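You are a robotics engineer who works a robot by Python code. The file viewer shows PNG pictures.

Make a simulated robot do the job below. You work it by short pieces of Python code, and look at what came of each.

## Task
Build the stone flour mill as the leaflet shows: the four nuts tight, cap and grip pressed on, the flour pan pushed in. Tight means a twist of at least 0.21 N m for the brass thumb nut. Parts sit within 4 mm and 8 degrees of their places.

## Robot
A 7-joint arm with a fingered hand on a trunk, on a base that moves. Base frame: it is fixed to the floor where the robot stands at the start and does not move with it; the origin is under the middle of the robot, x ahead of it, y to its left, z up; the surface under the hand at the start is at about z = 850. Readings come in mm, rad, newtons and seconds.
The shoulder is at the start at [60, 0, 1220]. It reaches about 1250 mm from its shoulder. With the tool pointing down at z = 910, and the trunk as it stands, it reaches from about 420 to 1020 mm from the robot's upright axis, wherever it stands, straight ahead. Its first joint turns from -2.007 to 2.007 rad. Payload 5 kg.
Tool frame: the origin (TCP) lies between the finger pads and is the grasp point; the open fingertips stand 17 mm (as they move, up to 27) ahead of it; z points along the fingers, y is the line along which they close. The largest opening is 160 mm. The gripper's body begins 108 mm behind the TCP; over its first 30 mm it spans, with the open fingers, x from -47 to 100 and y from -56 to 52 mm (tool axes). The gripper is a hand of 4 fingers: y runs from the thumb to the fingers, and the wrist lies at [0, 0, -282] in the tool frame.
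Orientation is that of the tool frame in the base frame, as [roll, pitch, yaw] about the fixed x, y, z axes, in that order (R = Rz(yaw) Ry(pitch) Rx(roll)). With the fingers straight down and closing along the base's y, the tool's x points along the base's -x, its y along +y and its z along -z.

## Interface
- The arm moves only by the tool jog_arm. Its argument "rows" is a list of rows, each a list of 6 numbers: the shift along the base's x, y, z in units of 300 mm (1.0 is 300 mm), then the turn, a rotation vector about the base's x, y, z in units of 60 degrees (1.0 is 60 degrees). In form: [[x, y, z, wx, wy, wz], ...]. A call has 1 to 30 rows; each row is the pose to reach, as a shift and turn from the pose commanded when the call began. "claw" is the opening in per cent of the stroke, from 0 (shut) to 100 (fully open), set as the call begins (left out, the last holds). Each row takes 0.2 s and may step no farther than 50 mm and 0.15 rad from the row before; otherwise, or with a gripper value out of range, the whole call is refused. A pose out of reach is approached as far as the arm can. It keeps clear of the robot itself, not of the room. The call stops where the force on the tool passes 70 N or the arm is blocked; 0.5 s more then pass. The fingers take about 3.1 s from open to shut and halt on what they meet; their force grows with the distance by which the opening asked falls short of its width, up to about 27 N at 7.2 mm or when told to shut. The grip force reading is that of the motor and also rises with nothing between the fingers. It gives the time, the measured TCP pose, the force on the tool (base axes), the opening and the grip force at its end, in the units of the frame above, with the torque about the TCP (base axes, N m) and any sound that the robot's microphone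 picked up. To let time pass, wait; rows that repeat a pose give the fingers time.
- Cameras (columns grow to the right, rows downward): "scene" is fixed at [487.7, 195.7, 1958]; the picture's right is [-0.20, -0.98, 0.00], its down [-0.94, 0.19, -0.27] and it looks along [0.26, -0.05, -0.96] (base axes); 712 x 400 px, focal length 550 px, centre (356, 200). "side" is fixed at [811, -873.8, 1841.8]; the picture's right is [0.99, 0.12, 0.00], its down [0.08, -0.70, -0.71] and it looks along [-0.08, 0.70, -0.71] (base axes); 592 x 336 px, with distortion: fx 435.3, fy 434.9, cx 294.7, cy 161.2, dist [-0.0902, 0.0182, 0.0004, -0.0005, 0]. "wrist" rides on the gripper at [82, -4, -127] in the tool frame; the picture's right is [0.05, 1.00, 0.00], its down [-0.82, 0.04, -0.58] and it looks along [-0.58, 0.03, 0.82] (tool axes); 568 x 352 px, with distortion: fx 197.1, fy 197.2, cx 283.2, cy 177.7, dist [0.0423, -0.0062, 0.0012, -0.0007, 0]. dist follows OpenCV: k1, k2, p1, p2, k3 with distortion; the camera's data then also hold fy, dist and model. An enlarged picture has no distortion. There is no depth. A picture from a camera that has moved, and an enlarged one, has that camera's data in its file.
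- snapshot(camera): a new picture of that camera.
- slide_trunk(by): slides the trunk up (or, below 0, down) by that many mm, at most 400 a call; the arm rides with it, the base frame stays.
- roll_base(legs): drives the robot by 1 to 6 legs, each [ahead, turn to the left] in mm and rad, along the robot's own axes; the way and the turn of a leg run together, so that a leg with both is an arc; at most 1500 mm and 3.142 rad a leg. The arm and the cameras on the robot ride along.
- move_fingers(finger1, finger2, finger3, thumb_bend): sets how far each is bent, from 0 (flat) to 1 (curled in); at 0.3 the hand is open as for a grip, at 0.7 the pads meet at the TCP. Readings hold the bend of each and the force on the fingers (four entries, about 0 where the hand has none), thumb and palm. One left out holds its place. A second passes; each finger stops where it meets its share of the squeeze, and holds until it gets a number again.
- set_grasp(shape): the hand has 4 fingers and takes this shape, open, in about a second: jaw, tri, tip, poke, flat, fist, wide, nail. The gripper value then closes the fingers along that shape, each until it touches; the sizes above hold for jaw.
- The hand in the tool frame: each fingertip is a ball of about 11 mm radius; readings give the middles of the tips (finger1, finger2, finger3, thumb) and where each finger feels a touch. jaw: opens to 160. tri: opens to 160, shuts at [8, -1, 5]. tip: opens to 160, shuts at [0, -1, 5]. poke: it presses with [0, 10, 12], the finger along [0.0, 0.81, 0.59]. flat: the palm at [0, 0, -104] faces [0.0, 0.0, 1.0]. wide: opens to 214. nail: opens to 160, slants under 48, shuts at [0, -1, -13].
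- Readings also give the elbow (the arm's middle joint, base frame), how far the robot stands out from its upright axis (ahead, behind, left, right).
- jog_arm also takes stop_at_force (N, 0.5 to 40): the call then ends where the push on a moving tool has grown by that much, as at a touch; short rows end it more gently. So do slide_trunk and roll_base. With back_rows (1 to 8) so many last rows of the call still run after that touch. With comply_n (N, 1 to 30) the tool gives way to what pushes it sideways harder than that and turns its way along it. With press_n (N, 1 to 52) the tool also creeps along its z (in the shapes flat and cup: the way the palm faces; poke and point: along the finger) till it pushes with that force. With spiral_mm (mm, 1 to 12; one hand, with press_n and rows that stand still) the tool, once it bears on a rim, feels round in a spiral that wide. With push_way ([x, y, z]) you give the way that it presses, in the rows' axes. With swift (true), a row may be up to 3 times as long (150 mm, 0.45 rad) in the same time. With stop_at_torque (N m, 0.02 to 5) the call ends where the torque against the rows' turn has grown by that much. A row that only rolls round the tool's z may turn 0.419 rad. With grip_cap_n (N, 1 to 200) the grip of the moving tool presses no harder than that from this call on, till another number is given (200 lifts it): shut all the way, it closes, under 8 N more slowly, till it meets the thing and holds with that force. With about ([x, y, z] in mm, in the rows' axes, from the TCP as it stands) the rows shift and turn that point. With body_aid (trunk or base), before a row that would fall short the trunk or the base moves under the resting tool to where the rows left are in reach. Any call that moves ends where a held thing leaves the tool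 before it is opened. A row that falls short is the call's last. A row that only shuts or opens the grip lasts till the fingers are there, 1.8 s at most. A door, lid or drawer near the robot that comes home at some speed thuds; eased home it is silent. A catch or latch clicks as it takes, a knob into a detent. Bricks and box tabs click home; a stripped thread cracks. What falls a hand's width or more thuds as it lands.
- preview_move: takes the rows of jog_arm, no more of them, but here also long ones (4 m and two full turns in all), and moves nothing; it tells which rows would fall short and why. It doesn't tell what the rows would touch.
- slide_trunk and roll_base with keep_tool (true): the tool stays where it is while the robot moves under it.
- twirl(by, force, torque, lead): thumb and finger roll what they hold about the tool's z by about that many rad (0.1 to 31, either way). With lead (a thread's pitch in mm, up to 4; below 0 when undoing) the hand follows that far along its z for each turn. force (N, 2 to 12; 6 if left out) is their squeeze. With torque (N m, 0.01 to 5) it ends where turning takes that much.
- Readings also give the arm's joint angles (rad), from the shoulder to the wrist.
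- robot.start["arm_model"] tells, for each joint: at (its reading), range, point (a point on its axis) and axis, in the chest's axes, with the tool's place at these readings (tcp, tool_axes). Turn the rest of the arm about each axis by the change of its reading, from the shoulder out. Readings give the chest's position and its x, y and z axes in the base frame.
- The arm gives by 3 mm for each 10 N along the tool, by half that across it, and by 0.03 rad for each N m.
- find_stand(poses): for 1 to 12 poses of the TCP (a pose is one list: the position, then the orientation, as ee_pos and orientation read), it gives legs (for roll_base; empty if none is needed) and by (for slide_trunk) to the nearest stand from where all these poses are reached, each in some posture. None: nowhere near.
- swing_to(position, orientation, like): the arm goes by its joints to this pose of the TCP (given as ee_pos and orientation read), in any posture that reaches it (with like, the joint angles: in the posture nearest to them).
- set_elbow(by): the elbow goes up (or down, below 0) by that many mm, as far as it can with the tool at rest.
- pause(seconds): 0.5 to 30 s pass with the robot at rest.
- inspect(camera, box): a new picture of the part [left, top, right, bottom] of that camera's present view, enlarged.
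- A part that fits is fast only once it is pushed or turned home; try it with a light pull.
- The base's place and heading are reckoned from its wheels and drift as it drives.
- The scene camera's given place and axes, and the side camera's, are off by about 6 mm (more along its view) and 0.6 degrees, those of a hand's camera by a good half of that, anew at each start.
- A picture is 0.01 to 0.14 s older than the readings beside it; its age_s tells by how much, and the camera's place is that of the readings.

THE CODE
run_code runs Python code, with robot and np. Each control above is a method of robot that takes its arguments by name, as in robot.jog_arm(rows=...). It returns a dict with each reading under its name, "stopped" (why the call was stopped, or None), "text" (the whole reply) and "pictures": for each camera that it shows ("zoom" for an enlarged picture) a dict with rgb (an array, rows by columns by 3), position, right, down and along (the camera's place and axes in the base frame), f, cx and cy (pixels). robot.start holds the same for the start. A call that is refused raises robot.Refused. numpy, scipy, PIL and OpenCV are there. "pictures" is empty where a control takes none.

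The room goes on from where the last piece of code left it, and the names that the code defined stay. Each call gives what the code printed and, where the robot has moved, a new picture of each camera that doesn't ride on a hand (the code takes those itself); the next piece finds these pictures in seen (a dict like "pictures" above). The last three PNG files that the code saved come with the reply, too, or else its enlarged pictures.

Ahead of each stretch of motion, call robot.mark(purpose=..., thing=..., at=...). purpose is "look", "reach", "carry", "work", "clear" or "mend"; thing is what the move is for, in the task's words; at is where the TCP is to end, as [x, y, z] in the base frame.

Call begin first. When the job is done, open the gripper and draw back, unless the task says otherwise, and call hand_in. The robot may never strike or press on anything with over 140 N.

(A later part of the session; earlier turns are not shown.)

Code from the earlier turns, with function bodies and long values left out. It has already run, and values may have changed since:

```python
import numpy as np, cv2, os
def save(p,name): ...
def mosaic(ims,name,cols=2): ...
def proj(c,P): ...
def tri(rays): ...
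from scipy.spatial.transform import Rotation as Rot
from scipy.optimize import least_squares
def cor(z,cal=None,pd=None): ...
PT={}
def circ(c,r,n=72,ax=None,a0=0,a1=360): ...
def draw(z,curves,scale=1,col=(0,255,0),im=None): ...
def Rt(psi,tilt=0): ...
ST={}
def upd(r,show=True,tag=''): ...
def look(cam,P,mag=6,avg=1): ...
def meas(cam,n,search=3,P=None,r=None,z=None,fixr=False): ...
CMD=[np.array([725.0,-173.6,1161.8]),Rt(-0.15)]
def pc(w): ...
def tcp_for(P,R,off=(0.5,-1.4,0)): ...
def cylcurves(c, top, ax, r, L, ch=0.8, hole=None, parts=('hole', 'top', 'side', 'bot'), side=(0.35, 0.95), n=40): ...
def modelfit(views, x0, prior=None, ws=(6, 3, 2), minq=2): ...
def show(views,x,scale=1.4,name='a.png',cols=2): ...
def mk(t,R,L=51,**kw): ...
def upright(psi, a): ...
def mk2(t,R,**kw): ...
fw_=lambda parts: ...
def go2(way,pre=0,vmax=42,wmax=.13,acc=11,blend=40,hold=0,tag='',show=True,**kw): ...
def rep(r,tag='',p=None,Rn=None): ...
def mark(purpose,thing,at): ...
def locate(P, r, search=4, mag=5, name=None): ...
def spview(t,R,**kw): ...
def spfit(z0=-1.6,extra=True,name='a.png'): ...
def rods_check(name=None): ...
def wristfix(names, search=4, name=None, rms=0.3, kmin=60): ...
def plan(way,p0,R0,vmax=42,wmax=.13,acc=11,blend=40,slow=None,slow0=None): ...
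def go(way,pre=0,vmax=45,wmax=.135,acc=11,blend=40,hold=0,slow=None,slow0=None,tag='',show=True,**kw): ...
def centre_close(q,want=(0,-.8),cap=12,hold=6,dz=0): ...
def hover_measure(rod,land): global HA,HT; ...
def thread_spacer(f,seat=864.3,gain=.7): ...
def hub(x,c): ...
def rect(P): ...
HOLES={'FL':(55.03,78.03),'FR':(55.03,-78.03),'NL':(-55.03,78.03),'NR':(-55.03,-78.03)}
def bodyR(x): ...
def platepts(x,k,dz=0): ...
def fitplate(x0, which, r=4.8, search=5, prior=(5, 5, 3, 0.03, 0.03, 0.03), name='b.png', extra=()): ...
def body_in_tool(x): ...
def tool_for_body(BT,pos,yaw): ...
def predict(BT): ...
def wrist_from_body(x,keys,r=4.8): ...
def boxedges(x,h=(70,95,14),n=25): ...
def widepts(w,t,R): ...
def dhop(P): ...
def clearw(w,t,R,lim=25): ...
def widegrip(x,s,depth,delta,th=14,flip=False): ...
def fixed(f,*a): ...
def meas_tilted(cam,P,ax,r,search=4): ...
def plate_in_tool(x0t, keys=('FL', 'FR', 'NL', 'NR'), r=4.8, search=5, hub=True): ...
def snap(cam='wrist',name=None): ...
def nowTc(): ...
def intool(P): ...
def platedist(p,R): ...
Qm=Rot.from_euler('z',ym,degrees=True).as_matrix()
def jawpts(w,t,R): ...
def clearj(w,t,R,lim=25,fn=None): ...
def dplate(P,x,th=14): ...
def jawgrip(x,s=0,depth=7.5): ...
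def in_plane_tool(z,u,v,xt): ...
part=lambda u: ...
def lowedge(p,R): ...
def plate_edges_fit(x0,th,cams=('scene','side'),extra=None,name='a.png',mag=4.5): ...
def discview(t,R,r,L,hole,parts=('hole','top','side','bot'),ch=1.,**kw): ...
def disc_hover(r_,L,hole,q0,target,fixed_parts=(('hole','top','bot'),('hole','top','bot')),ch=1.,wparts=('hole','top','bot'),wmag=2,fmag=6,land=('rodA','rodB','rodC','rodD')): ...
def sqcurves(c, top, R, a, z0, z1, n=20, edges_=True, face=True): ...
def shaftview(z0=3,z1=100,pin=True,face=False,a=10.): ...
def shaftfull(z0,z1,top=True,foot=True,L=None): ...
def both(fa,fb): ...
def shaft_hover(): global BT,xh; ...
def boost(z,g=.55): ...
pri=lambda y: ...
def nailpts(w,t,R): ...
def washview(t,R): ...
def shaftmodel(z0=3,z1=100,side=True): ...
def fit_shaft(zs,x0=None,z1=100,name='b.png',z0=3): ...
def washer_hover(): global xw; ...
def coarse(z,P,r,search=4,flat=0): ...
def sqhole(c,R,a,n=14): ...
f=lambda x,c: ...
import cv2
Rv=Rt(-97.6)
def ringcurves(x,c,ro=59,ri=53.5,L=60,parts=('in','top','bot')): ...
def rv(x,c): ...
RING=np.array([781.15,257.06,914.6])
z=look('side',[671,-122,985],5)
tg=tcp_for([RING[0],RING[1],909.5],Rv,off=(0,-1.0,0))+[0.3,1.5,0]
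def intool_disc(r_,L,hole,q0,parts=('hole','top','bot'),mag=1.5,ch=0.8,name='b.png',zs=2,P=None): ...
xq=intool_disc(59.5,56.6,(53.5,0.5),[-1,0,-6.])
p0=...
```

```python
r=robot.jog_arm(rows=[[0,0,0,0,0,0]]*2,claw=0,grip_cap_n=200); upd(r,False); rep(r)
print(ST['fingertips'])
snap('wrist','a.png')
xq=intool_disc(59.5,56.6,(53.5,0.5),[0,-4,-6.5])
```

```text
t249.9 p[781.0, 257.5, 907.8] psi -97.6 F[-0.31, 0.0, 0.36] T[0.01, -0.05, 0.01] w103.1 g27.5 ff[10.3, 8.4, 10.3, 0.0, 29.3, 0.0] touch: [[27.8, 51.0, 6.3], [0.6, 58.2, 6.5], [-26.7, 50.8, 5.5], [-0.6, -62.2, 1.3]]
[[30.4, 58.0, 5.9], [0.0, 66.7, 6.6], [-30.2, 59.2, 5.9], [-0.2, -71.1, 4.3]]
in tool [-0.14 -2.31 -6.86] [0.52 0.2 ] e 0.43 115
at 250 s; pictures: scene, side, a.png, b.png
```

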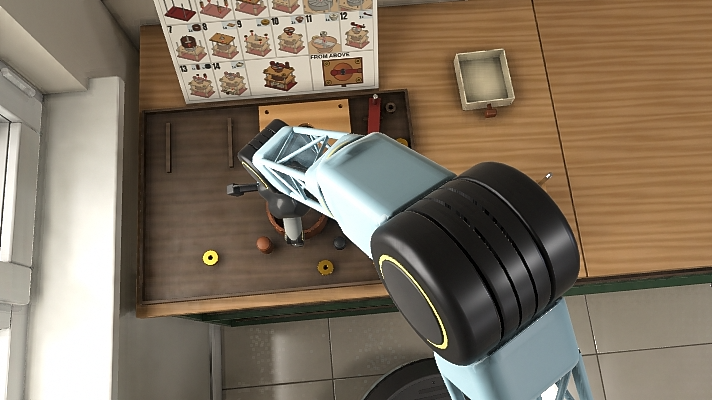

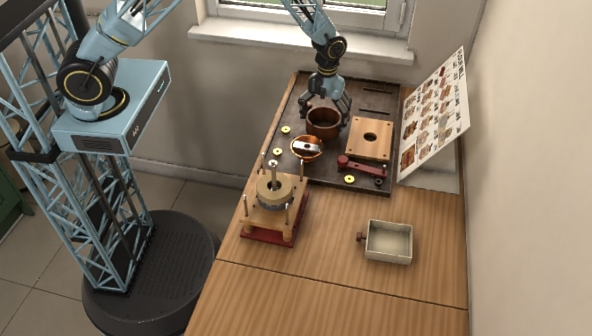

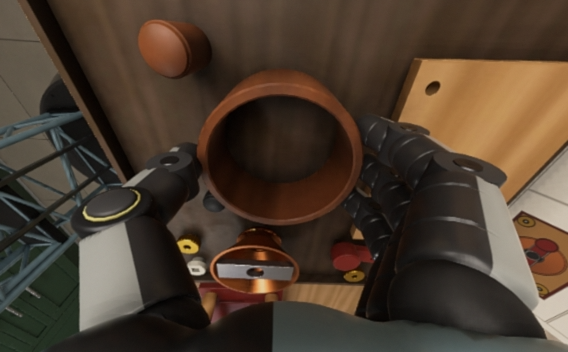

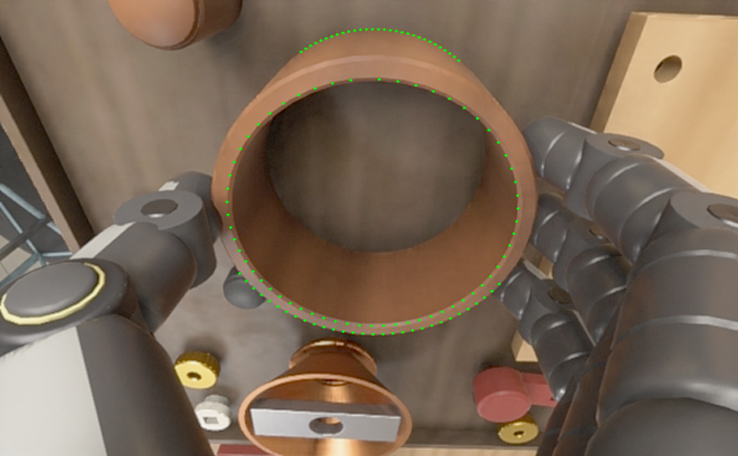

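```python
hov=tcp_for([670.75,-122.24,1038],Rv,off=(0,-2.0,0))
mark('carry','casing ring',[hov[0],hov[1],980])
p0=CMD[0].copy()
r=go([(np.array([p0[0],p0[1],1030.]),None),(np.array([705,0,1145.]),None),(np.array([hov[0],hov[1],1145.]),None),(hov,None)],blend=40,slow0=(15,10),slow=(25,12),acc=10,hold=1)
res=disc_hover(59.5,56.6,(53.5,0.5),np.array([0,-2,-6.7]),np.array([670.75,-122.24,980.4]),ch=0.8,wmag=1.5,fmag=4.5,land=('rodA','rodB'))
```

```text
t254.5 p[669.9, -120.9, 1038.4] psi -97.6 F[0.3, -0.2, -1.4] T[-0.01, 0.0, 0.0] w102.2 g26.7 ff[11.1, 8.5, 10.7, 0.0, 29.0, 0.0] err[-2.8  1.6  0.4] [-0.39  0.09  0.05] touch: [[26.8, 51.7, 6.0], [1.4, 58.1, 6.1], [-26.8, 52.2, 6.3], [-1.5, -60.9, 1.2]]
wrist rodA [-0.43  0.14] r 2.95 e 0.17 k 68
wrist rodB [-0.72  0.24] r 2.95 e 0.19 k 58
fix from ['rodA'] [ 0.38 -0.14 -0.12] [-0. -0. -0.] cost 0.0 true-cmd [-3.13 -0.3  -1.25]
in tool [-0.44 -2.09 -6.98] [0.85 0.15] e 0.45 116 | wrist: foot-target [-3.04 -0.2   6.74] lean [0.24 0.5 ]
fixed: foot-target [-2.61 -0.3   7.39] lean [0.01 0.42] e 0.58 172
at 255 s; pictures: scene, side, c.png, a.png
```

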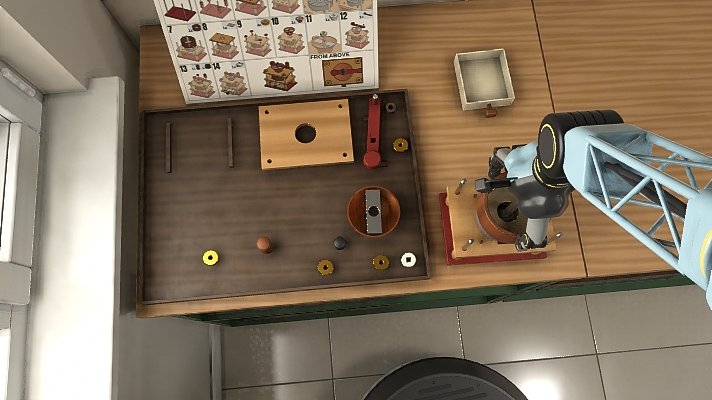

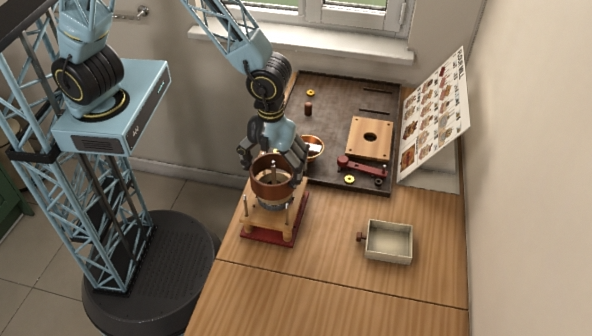

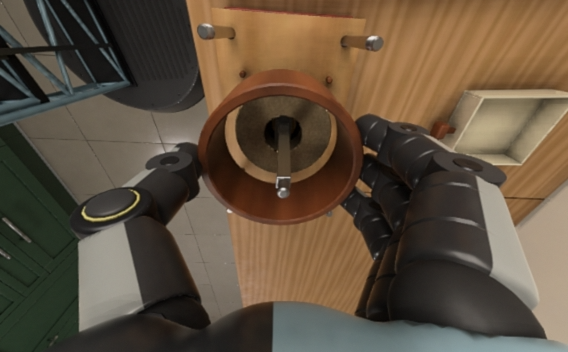

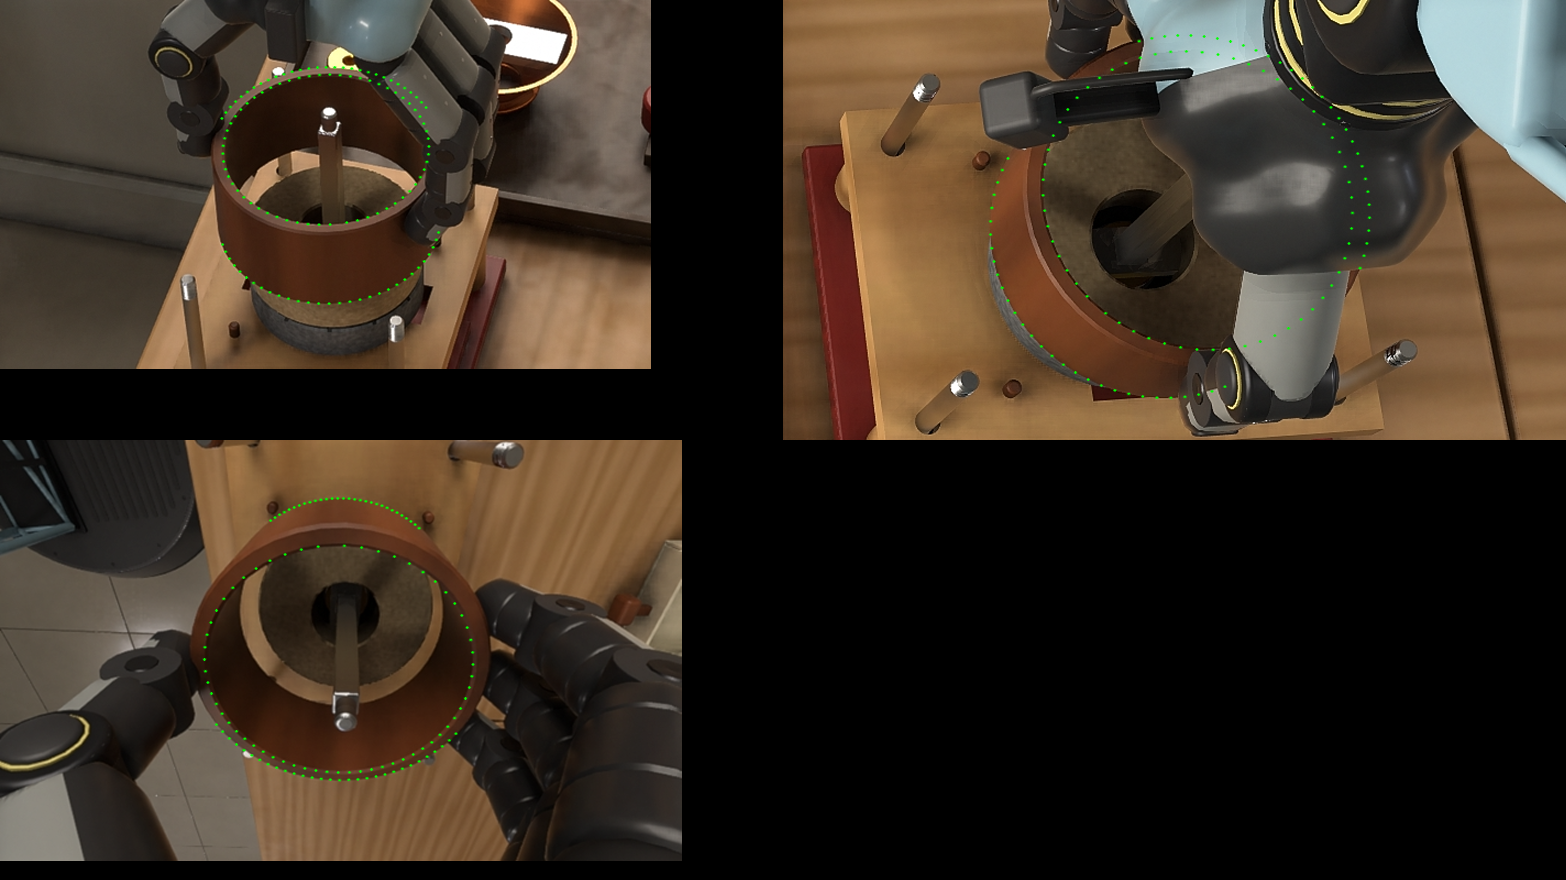

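```python
CMD[0]=CMD[0]+np.array([-2.4,0,0])
p0=CMD[0].copy()
a=p0+np.array([2.8,0.25,-6.]); b=a.copy(); b[2]=p0[2]-7.1-50-4
r=go([(a,None),(b,None)],vmax=14,acc=4,blend=2,slow0=(6,4),stop_at_force=5)
snap('wrist','a.png')
z=look('side',[671,-122,965],5); save(z,'b.png')
```

```text
t257.8 p[673.5, -122.9, 980.5] psi -97.6 F[0.2, -0.1, -0.2] T[-0.03, -0.06, -0.02] w101.7 g27.0 ff[11.1, 8.4, 11.0, 0.1, 29.3, 0.0] err[ 0.4 -0.6  3.6] [-0.42 -0.09 -0.01] STOP: stopped in row 8: the force on the tool changed by as much as was asked; the commanded pose now lies on the row's line, as far along as the tool got touch: [[26.8, 50.1, 6.0], [0.5, 57.8, 5.8], [-27.6, 51.3, 5.7], [-0.8, -61.8, 1.7]] | stopped in row 8: the force on the tool changed by as much as was asked; the commanded pose now lies on the row's line, as far along as the tool got
at 258 s; pictures: scene, side, a.png, b.png
```

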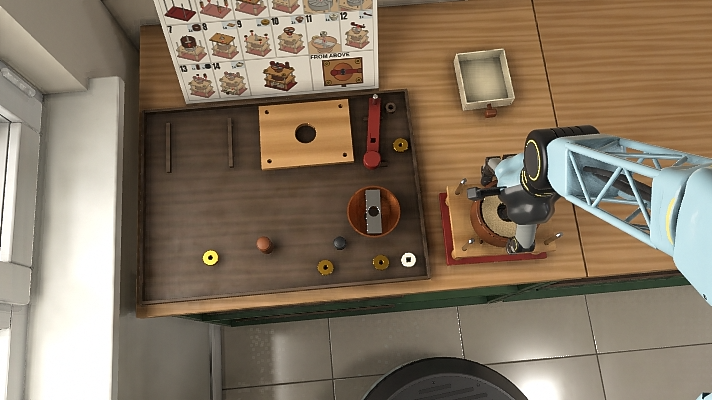

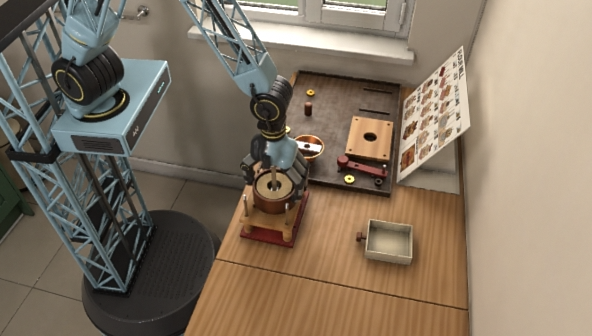

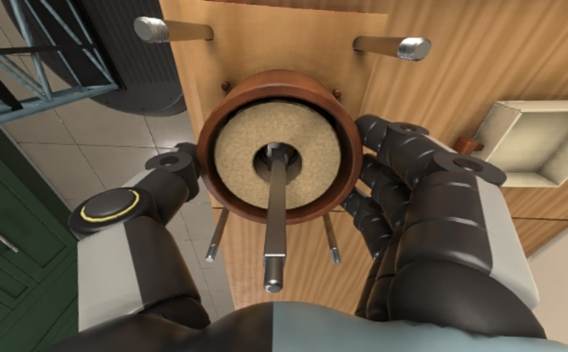

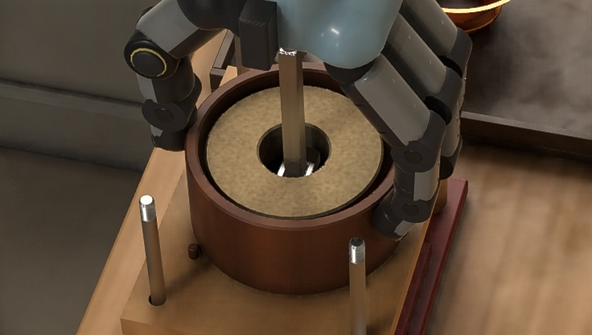

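```python
print(CMD[0])
PC=np.array(PT['p2C']); print(PC)
P4=np.array([PT[k] for k in ('p2FL','p2FR','p2NR','p2NL')])
ex=(P4[0]+P4[1]-P4[2]-P4[3]); ey=(P4[0]+P4[3]-P4[1]-P4[2])
yp=np.degrees(np.arctan2(ex[1],ex[0])); print(yp,np.degrees(np.arctan2(-ey[0],ey[1])),np.linalg.norm(ex)/2,np.linalg.norm(ey)/2)
yp=-6.6; Qp=Rot.from_euler('z',yp,degrees=True).as_matrix()
def ln(a,b,n=25): return np.linspace(np.array(a,float),np.array(b,float),n)
def PP(x,y,z): return np.r_[(PC+Qp@np.array([x,y,0]))[:2],z]
cv=[ln(PP(70,-95,880.7),PP(70,95,880.7)),ln(PP(-70,-95,880.7),PP(-70,95,880.7)),ln(PP(-70,95,880.7),PP(70,95,880.7)),ln(PP(-70,-95,880.7),PP(70,-95,880.7)),ln(PP(81,-130,871.5),PP(81,130,871.5)),ln(PP(87,-130,871.5),PP(87,130,871.5))]
z1=look('scene',PP(40,0,880),6,avg=2); z2=look('side',PP(40,0,880),6,avg=2)
mosaic([draw(boost(z1),cv,scale=1.5),draw(boost(z2),cv,scale=1.5)],'a.png',cols=1)
```

```text
[ 673.5 -122.9  980.5]
[937.51 213.5  880.68]
-6.55604784840467 -6.560775148892679 110.05775033780554 156.054001082062
at 258 s; pictures: a.png
```

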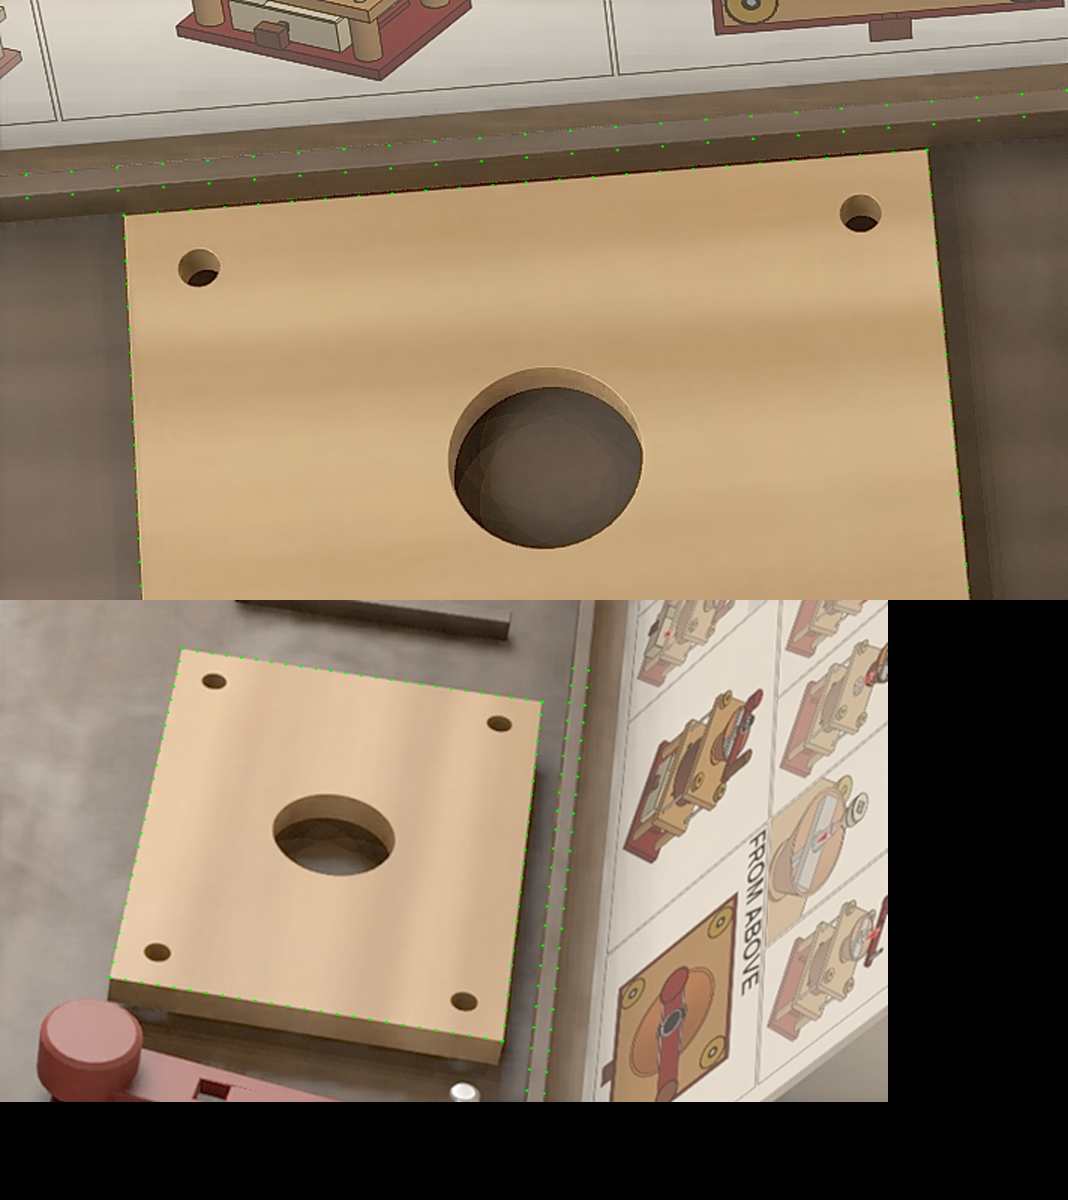

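```python
CMD[0]=np.array([673.0,-122.3,981.0])
yp=-6.56; Qp=Rot.from_euler('z',yp,degrees=True).as_matrix(); Rp=Rt(-90+yp)
p0=CMD[0].copy()
mark('clear','casing ring',[p0[0],p0[1],1075])
r=go([(np.array([p0[0],p0[1],1070.]),None)],pre=3,claw=pc(145),slow0=(12,8))
z=look('side',[671,-122,965],5); save(z,'b.png')
tg=PP(-5.5,0,899.)+[0.3,0.8,0]
print(robot.preview_move(rows=[np.r_[(tg-CMD[0])/300,0,0,0].tolist()])['text'][:300])
mark('reach','upper plate',tg)
r=go([(np.array([720,-50,1070.]),None),(np.array([tg[0],tg[1],960.]),Rp),(tg,None)],claw=100,blend=50,slow=(30,14),hold=1)
snap('wrist','a.png')
wristfix(['p2FL','p2FR','p2NL','p2NR','p2C'],name='c.png')
print(ST['fingertips'])
```

```text
t261.5 p[673.9, -122.7, 1069.8] psi -97.6 F[0.1, 0.2, -0.1] T[0.01, 0.0, 0.0] w144.9 g0.2 ff[0.0, 0.0, 0.1, 0.1, 0.0, 0.1] err[ 0.9 -0.4 -0.2] [-0.4   0.02 -0.01] 
every row is in reach
fingertips at the last pose, as now bent (base frame): [[1019.0, 233.0, 892.0], [1015.0, 204.0, 892.0], [1011.0, 174.0, 893.0], [848.0, 226.0, 895.0]]
 t265.1 p[933.5, 216.0, 896.7] psi -96.6 F[-0.6, -0.1, -1.1] T[0.01, 0.0, -0.02] w159.5 g0.0 ff[0.0, 0.0, 0.1, 0.0, 0.0, 0.1] err[ 1.2  1.1 -2.3] [-0.4   0.01 -0.07] 
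wrist p2FL [0.2  0.82] r 4.87 e 0.27 k 72
wrist p2FR [0.1  0.97] r 4.83 e 0.24 k 72
wrist p2NL [0.21 0.88] r 4.89 e 0.25 k 72
wrist p2NR [0.27 1.04] r 4.86 e 0.24 k 72
wrist p2C [0.16 0.86] r 22.62 e 0.15 k 72
fix from ['p2FL', 'p2FR', 'p2NL', 'p2NR', 'p2C'] [-0.17 -0.85  0.07] [-0.03  0.01  0.02] cost 0.4 true-cmd [ 0.91 -0.62 -2.18]
[[29.9, 90.1, 5.8], [-0.7, 91.1, 5.6], [-30.5, 91.3, 6.4], [0.0, -92.7, 4.1]]
at 265 s; pictures: scene, side, b.png, a.png, c.png
```

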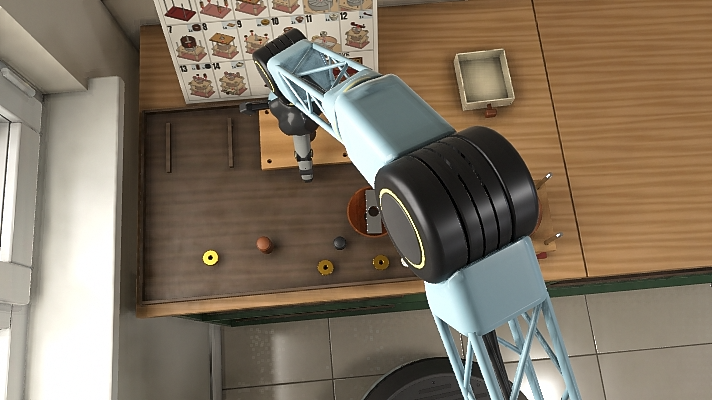

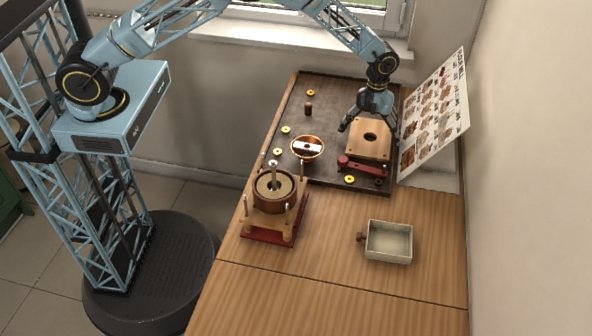

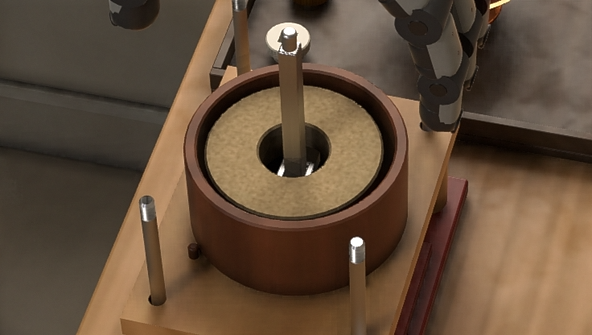

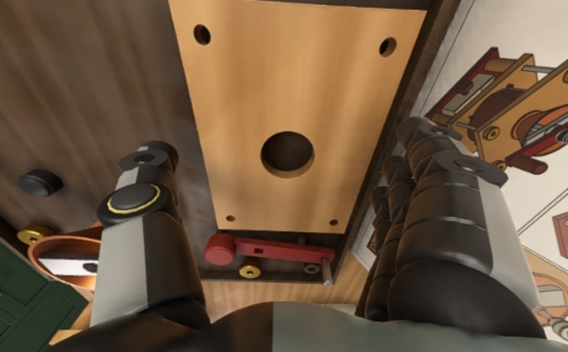

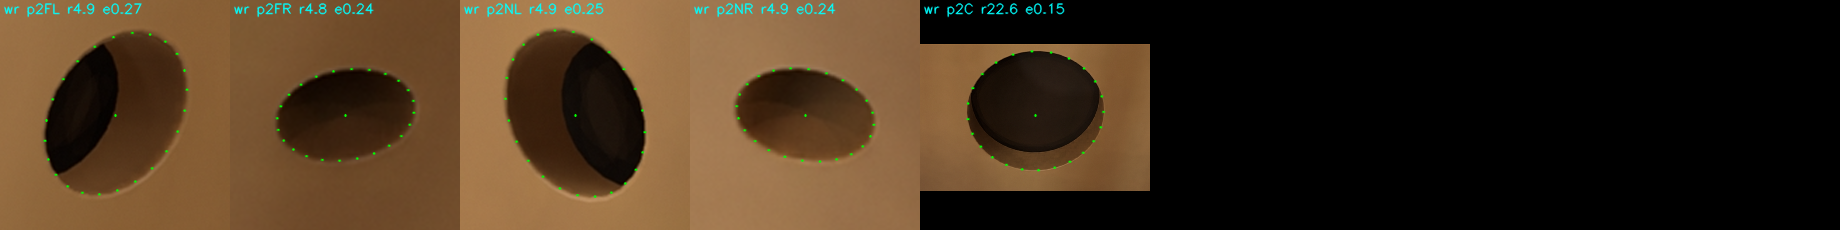

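```python
p0=CMD[0].copy(); Xp=Qp[:,0]
a=p0+[0,0,-6.3]-2.0*Xp; b=p0+[0,0,-6.3]-23.0*Xp; c2=p0+[0,0,-17.2]-24*Xp
r=go([(a,None),(b,None),(c2,None)],vmax=6,acc=3,blend=2,stop_at_force=8)
snap('wrist','a.png')
z=look('side',PP(0,0,880),5); save(z,'b.png')
```

```text
t267.1 p[909.4, 217.2, 881.2] psi -96.6 F[1.6, 0.0, -0.1] T[0.01, -0.01, 0.03] w159.9 g0.1 ff[0.3, 0.2, 0.4, 0.0, 0.1, 0.1] err[ 0.9 -0.5 -0.6] [-0.42 -0.1  -0.07] touch: [[29.7, 79.0, 2.2], -, [-29.3, 79.9, 2.2], -]
at 267 s; pictures: scene, side, a.png, b.png
```

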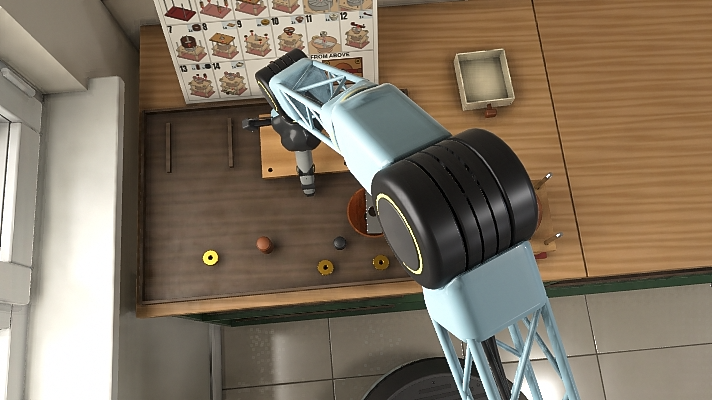

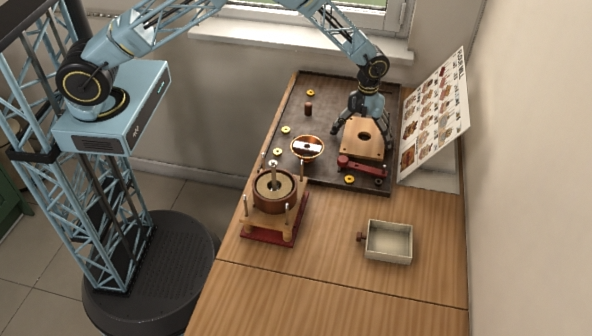

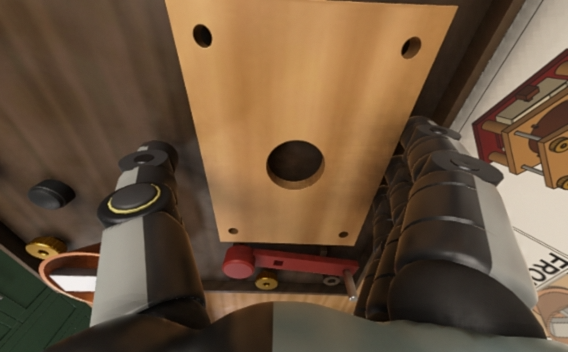

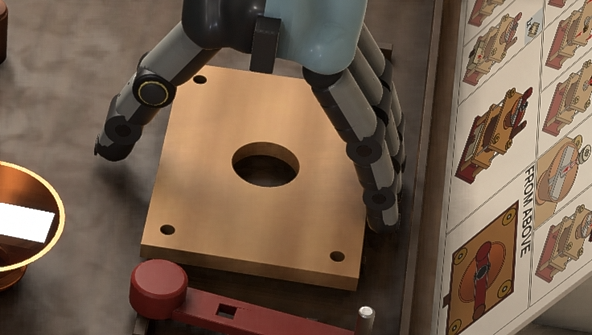

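```python
print(HOLES)
def holes_now(c0,Q,r=4.8,search=6,cam='wrist',keys=('FL','FR','NL','NR'),name='c.png',centre=True):
    H={'FL':(55,78),'FR':(55,-78),'NL':(-55,78),'NR':(-55,-78)}
    obs=[];ims=[]
    for k in keys:
        P=np.array(c0)+Q@np.array([*H[k],0.])
        m=meas(cam,k,search,P=P,r=r,z=look(cam,P,6))
        ims.append(m['im'])
        if m['k']>=45 and m['e']<0.45: obs.append((np.array([*H[k],0.]),m))
    if centre:
        P=np.array(c0); m=meas(cam,'C',search,P=P,r=22.6,z=look(cam,P,3)); ims.append(m['im'])
        if m['k']>=45 and m['e']<0.45: obs.append((np.zeros(3),m))
    if name: mosaic(ims,name,cols=5)
    return obs
def fit_holes(obs,c0,Q,prior=(5,5,3,.02,.02,.05)):
    rays=[]
    for h,m in obs:
        c=cor(m['z']); o=np.array(c['position']); d=m['x'][:3]-o; rays.append((h,o,d/np.linalg.norm(d)))
    def f(x):
        R=Rot.from_rotvec(x[3:]).as_matrix()@Q
        out=[np.cross(np.array(c0)+x[:3]+R@h-o,d)/0.2 for h,o,d in rays]
        return np.r_[np.concatenate(out),x/np.array(prior)]
    s_=least_squares(f,np.zeros(6)); R=Rot.from_rotvec(s_.x[3:]).as_matrix()@Q; c=np.array(c0)+s_.x[:3]
    print('plate',np.round(c,2),'lean',np.round(np.degrees(R[:2,2]),2),'yaw %.2f'%np.degrees(np.arctan2(R[1,0],R[0,0])),'cost %.1f'%s_.cost,len(obs))
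    return c,R
c0=PC-18*Xp
obs=holes_now(c0,Qp); cP,RP=fit_holes(obs,c0,Qp)
t,R=nowTc(); print('in tool',np.round(R.T@(cP-t),2))
```

```text
{'FL': (55.03, 78.03), 'FR': (55.03, -78.03), 'NL': (-55.03, 78.03), 'NR': (-55.03, -78.03)}
plate [917.68 215.81 881.79] lean [0.01 0.02] yaw -6.25 cost 0.2 5
in tool [-0.01 10.13  0.19]
at 267 s; pictures: c.png
```

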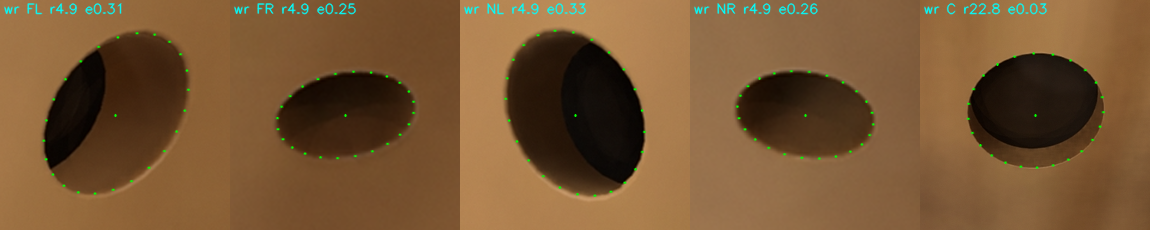

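```python
r=go([(CMD[0]+2.0*Xp+[0,0,-0.3],None)],vmax=3,acc=3,hold=8,claw=0,grip_cap_n=200)
print(ST['fingertips'])
snap('wrist','a.png')
t,R=nowTc(); c0=t+R@np.array([0,-1,0.])
obs=holes_now(c0,Qp); cP,RP=fit_holes(obs,c0,Qp)
t,R=nowTc(); print('in tool',np.round(R.T@(cP-t),2))
```

```text
t269.1 p[910.7, 218.8, 881.2] psi -96.7 F[0.16, 0.11, -0.08] T[0.02, 0.08, 0.01] w137.4 g26.9 ff[9.3, 5.6, 9.2, 0.1, 24.8, 0.0] err[ 0.2  1.4 -0.3] [-0.5   0.15 -0.13] touch: [[29.9, 69.8, 6.3], [-0.3, 69.6, 8.0], [-29.6, 69.4, 7.3], [0.4, -70.7, 3.8]]
[[29.2, 78.2, 6.9], [-0.3, 78.4, 7.8], [-30.0, 77.6, 5.8], [-0.1, -79.7, 4.8]]
plate [909.38 217.41 880.25] lean [-0.32 -0.02] yaw -6.53 cost 0.2 5
in tool [0.09 0.45 0.24]
at 269 s; pictures: scene, side, a.png, c.png
```

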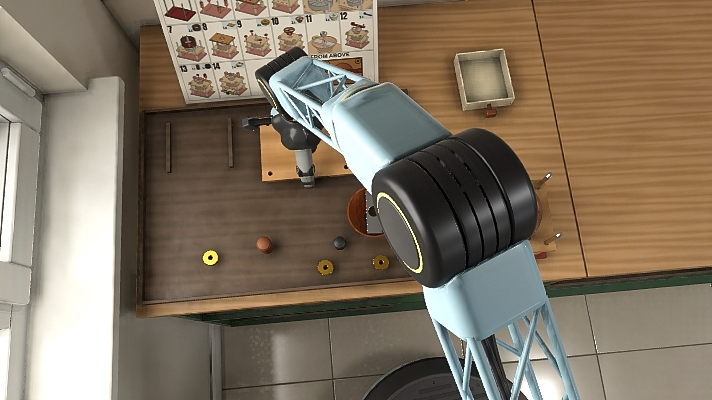

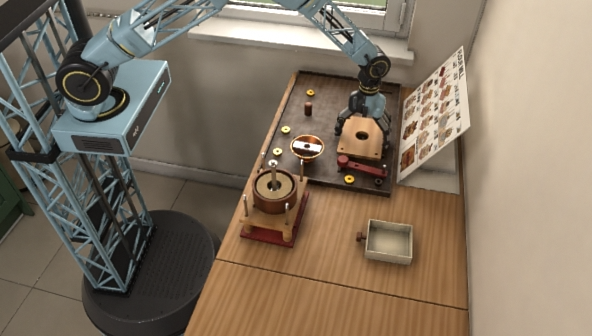

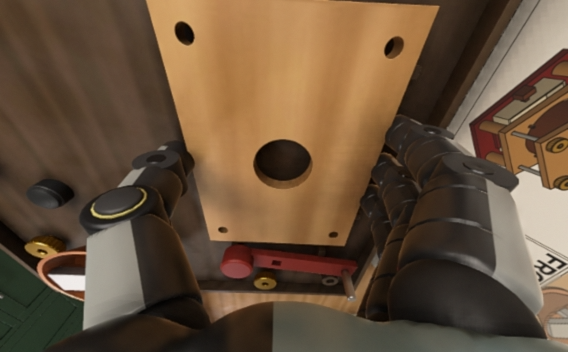

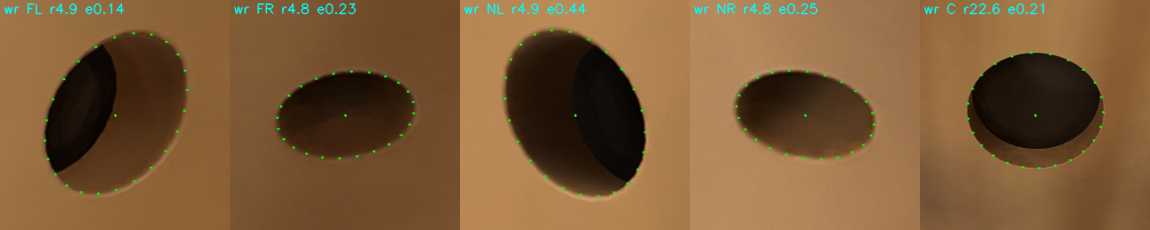

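```python
hov=np.array([670.75,-122.24,1011.3+12+7+1.5])
mark('carry','upper plate',[hov[0],hov[1],999])
p0=CMD[0].copy()
r=go([(p0+[0,0,35],None)],vmax=16,acc=4)
snap('wrist','a.png')
t,R=nowTc(); c0=t+R@np.array([0,0.4,0.3])
obs=holes_now(c0,Qp); cP,RP=fit_holes(obs,c0,Qp)
t,R=nowTc(); qP=R.T@(cP-t); RPT=R.T@RP; print('in tool',np.round(qP,2),np.round(RPT,3))
```

```text
t270.6 p[910.5, 216.8, 914.9] psi -96.8 F[-0.1, -0.2, -1.9] T[0.01, 0.03, -0.01] w136.5 g26.9 ff[9.5, 5.8, 9.5, 0.0, 24.6, 0.0] err[ 0.  -0.6 -1.6] [-0.41 -0.04 -0.25] touch: [[30.0, 70.0, 6.5], [0.6, 69.4, 7.9], [-29.6, 70.4, 5.7], [0.5, -70.5, 4.5]]
plate [911.06 215.86 915.53] lean [-0.49 -0.04] yaw -6.57 cost 0.3 5
in tool [0.11 0.55 0.26] [[ 0.    1.   -0.01]
 [ 1.   -0.   -0.01]
 [-0.01 -0.01 -1.  ]]
at 271 s; pictures: scene, side, a.png, c.png
```

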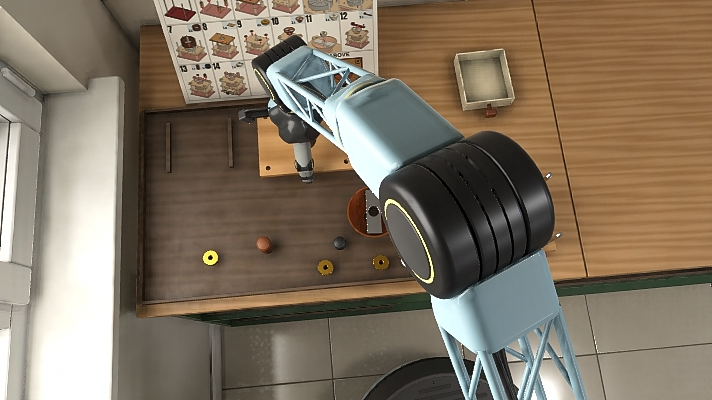

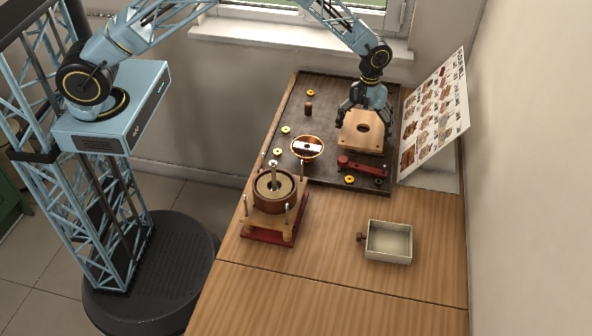

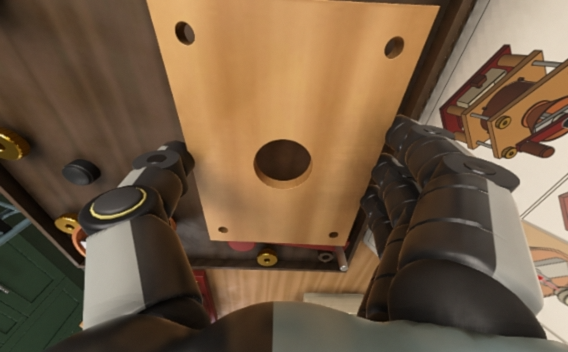

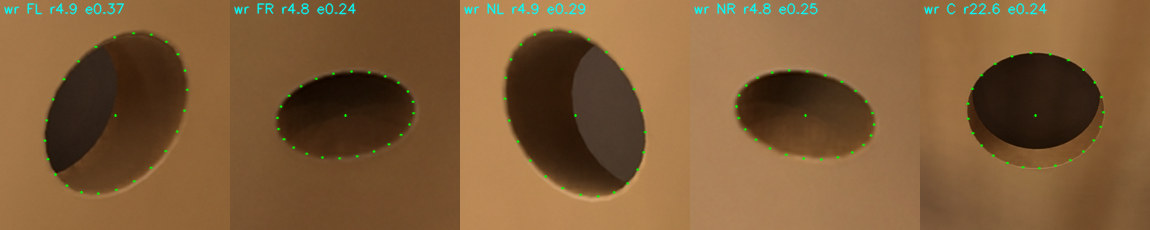

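```python
Rn=Qm@RP.T@CMD[1]
hov=np.array([670.75,-122.24,1031.5])-Rn@qP+[-0.7,0.8,0]
p0=CMD[0].copy()
r=go([(np.array([p0[0]-25,p0[1]-20,1040.]),None),(np.array([740,-25,1108.]),Rn),(np.array([hov[0],hov[1],1108.]),None),(hov,None)],vmax=38,blend=40,slow=(25,12),acc=7,hold=2)
snap('wrist','a.png')
t,R=nowTc(); c0=t+R@qP
obs=holes_now(c0,Qm,name=None); cW,RW=fit_holes(obs,c0,Qm)
t,R=nowTc(); print('in tool',np.round(R.T@(cW-t),2))
o1=holes_now(c0,Qm,cam='scene',name='b.png'); o2=holes_now(c0,Qm,cam='side',name='c.png')
cF,RF=fit_holes(o1+o2,c0,Qm)
```

```text
t275.2 p[670.2, -122.3, 1031.2] psi -97.6 F[-0.04, -0.13, -2.15] T[0.02, 0.0, 0.06] w136.4 g26.9 ff[9.1, 5.4, 9.2, 0.0, 23.7, 0.0] err[ 0.7 -0.8 -0.6] [-0.36  0.06  0.07] touch: [[30.4, 69.4, 7.3], [0.0, 70.4, 7.5], [-30.3, 69.7, 6.8], [-0.1, -69.8, 4.3]]
plate [ 668.88 -122.66 1030.32] lean [ 0.15 -0.07] yaw -7.40 cost 0.1 4
in tool [0.1  0.36 0.26]
plate [ 668.86 -123.39 1029.56] lean [ 0.1  -0.24] yaw -7.46 cost 1.0 6
at 275 s; pictures: scene, side, a.png, b.png, c.png
```

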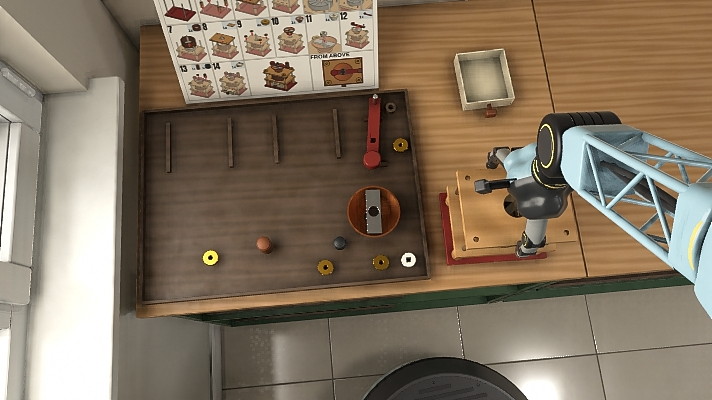

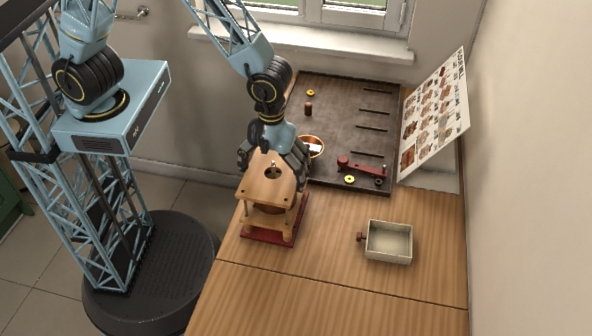

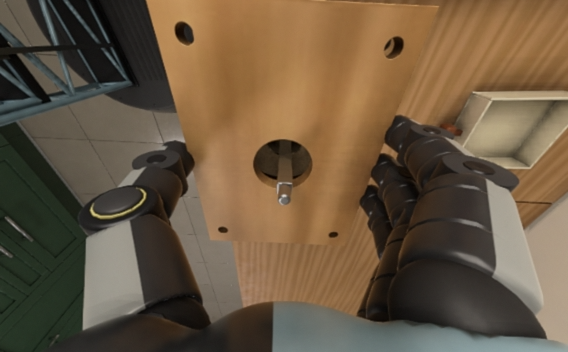

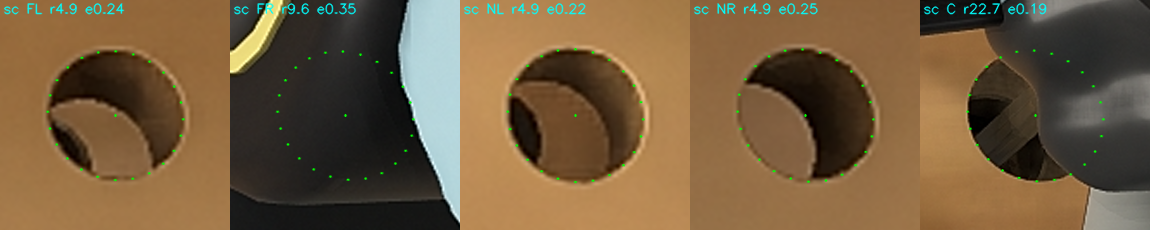

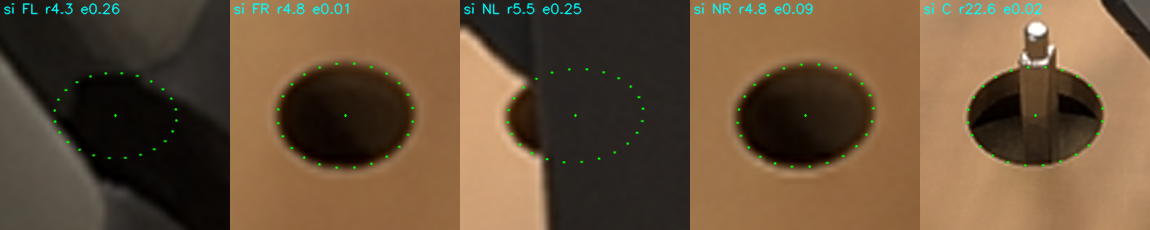

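```python
p0=CMD[0].copy()
Rn=Rot.from_rotvec(np.radians([-0.15,-0.1,-0.17])).as_matrix()@CMD[1]
a=p0+np.array([671.35-668.86,-122.2+123.3,-2.5]); b=a.copy(); b[2]=p0[2]-(1029.6-998.6)-4
r=go([(a,Rn),(b,None)],vmax=4.5,acc=2,blend=0.5,slow0=(5,2),stop_at_force=12)
snap('wrist','a.png')
z=look('side',[671,-122,995],4.5); save(z,'b.png')
t,R=nowTc(); c0=t+R@qP
o1=holes_now(c0,Qm,cam='scene',name=None); o2=holes_now(c0,Qm,cam='side',name=None); print(c0)
```

```text
t277.7 p[671.4, -120.6, 999.4] psi -97.6 F[-1.8, 0.5, 4.6] T[-0.12, -0.22, -0.05] w135.2 g27.1 ff[8.8, 4.6, 8.6, 0.0, 22.7, 0.0] err[-0.6 -0.2  2.6] [-0.36 -0.11  0.24] touch: [[29.8, 69.6, 7.3], [-0.4, 68.8, 7.6], [-30.3, 69.4, 7.3], [-0.7, -71.0, 2.7]]
[ 671.72 -120.31  999.48]
at 278 s; pictures: scene, side, a.png, b.png
```

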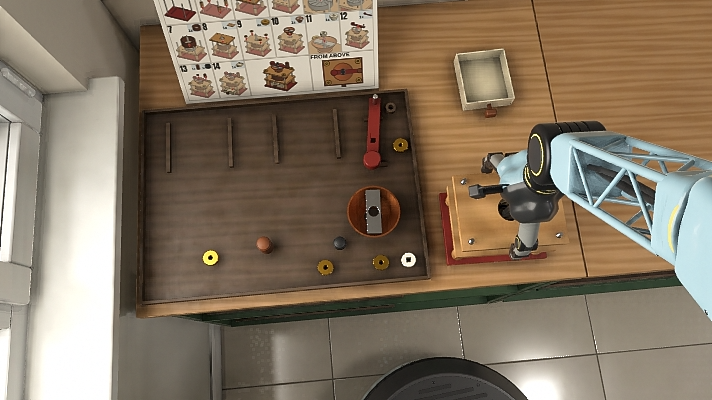

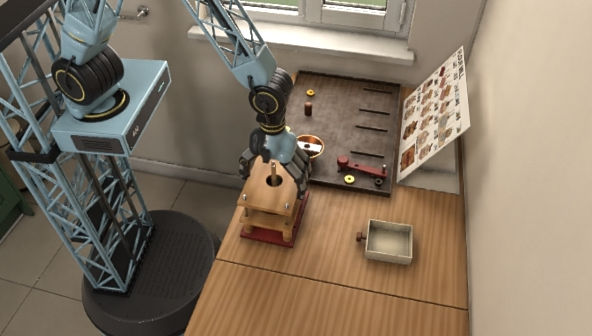

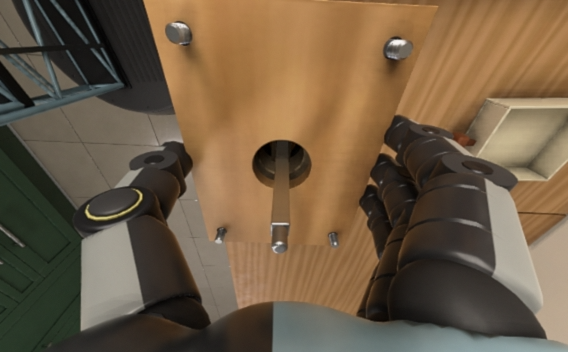

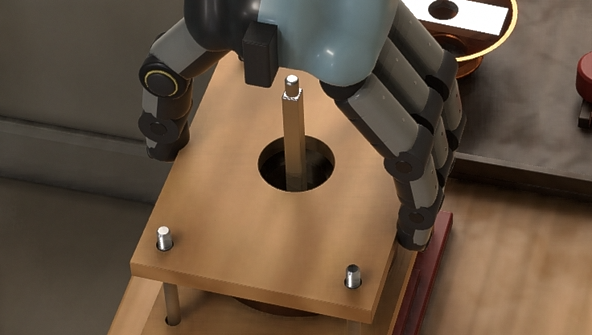

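```python
c0=np.array([671.4,-122.2,999.])
ms=[]
for cam in ('side','scene','wrist'):
    m=meas(cam,'C',5,P=c0,r=22.6,z=look(cam,c0,6 if cam!='wrist' else 3)); ms.append(m); print(cam,np.round(m['x'],2),m['e'],m['k'])
def ray_of(m):
    c=cor(m['z']); o=np.array(c['position']); d=m['x'][:3]-o; return (o,d/np.linalg.norm(d))
print(tri([ray_of(m) for m in ms[:2]]))
mosaic([m['im'] for m in ms],'a.png',cols=3)
z=look('side',[650,-215,985],9); save(boost(z),'b.png')
```

```text
side [ 670.94 -122.22  999.     22.7 ] 0.23099627869278938 66
scene [ 670.83 -121.66  999.     22.72] 0.22190515039056904 36
wrist [ 670.69 -120.96  999.     22.82] 0.24579630646764272 65
(array([ 670.89, -121.82,  998.56]), [np.float64(0.02497812495533384), np.float64(0.024978124955411053)])
at 278 s; pictures: a.png, b.png
```

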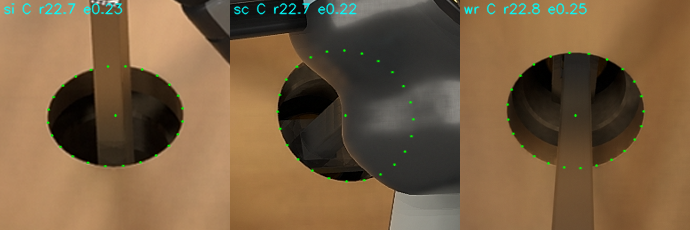

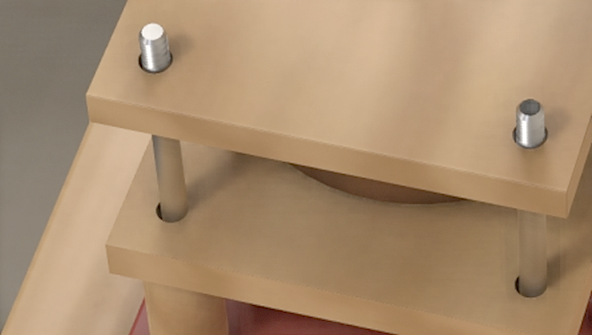

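```python
ims=[]
for k in ('nut2','nut3','nut4','nut1'):
    P=np.array(PT[k]); z=look('side',P,12,avg=2); uv=proj(cor(z),P).ravel().astype(int)
    cv=[circ(P,15),circ(P-[0,0,15.2],15,a0=180,a1=360)]
    im=draw(boost(z),cv); ims.append(cv2.resize(im[max(0,uv[1]-80):uv[1]+120,uv[0]-100:uv[0]+100],(400,400),interpolation=cv2.INTER_CUBIC))
mosaic(ims,'a.png',cols=4)
ims=[]
for k in ('rodA','rodB','rodC','rodD'):
    P=np.array(PT[k])-[0,0,5]; z=look('wrist',P,9,avg=2); uv=proj(cor(z),P).ravel().astype(int)
    im=boost(z)['rgb']; ims.append(cv2.resize(im[max(0,uv[1]-130):uv[1]+130,max(0,uv[0]-130):uv[0]+130],(450,450),interpolation=cv2.INTER_CUBIC))
mosaic(ims,'b.png',cols=4)
print(ST["joints allow a turn about the tool's z of"],ST['joint angles'])
```

```text
[4.189, -4.014] [0.305, 0.431, 0.089, 2.182, -0.091, 0.536, -0.017]
at 278 s; pictures: a.png, b.png
```

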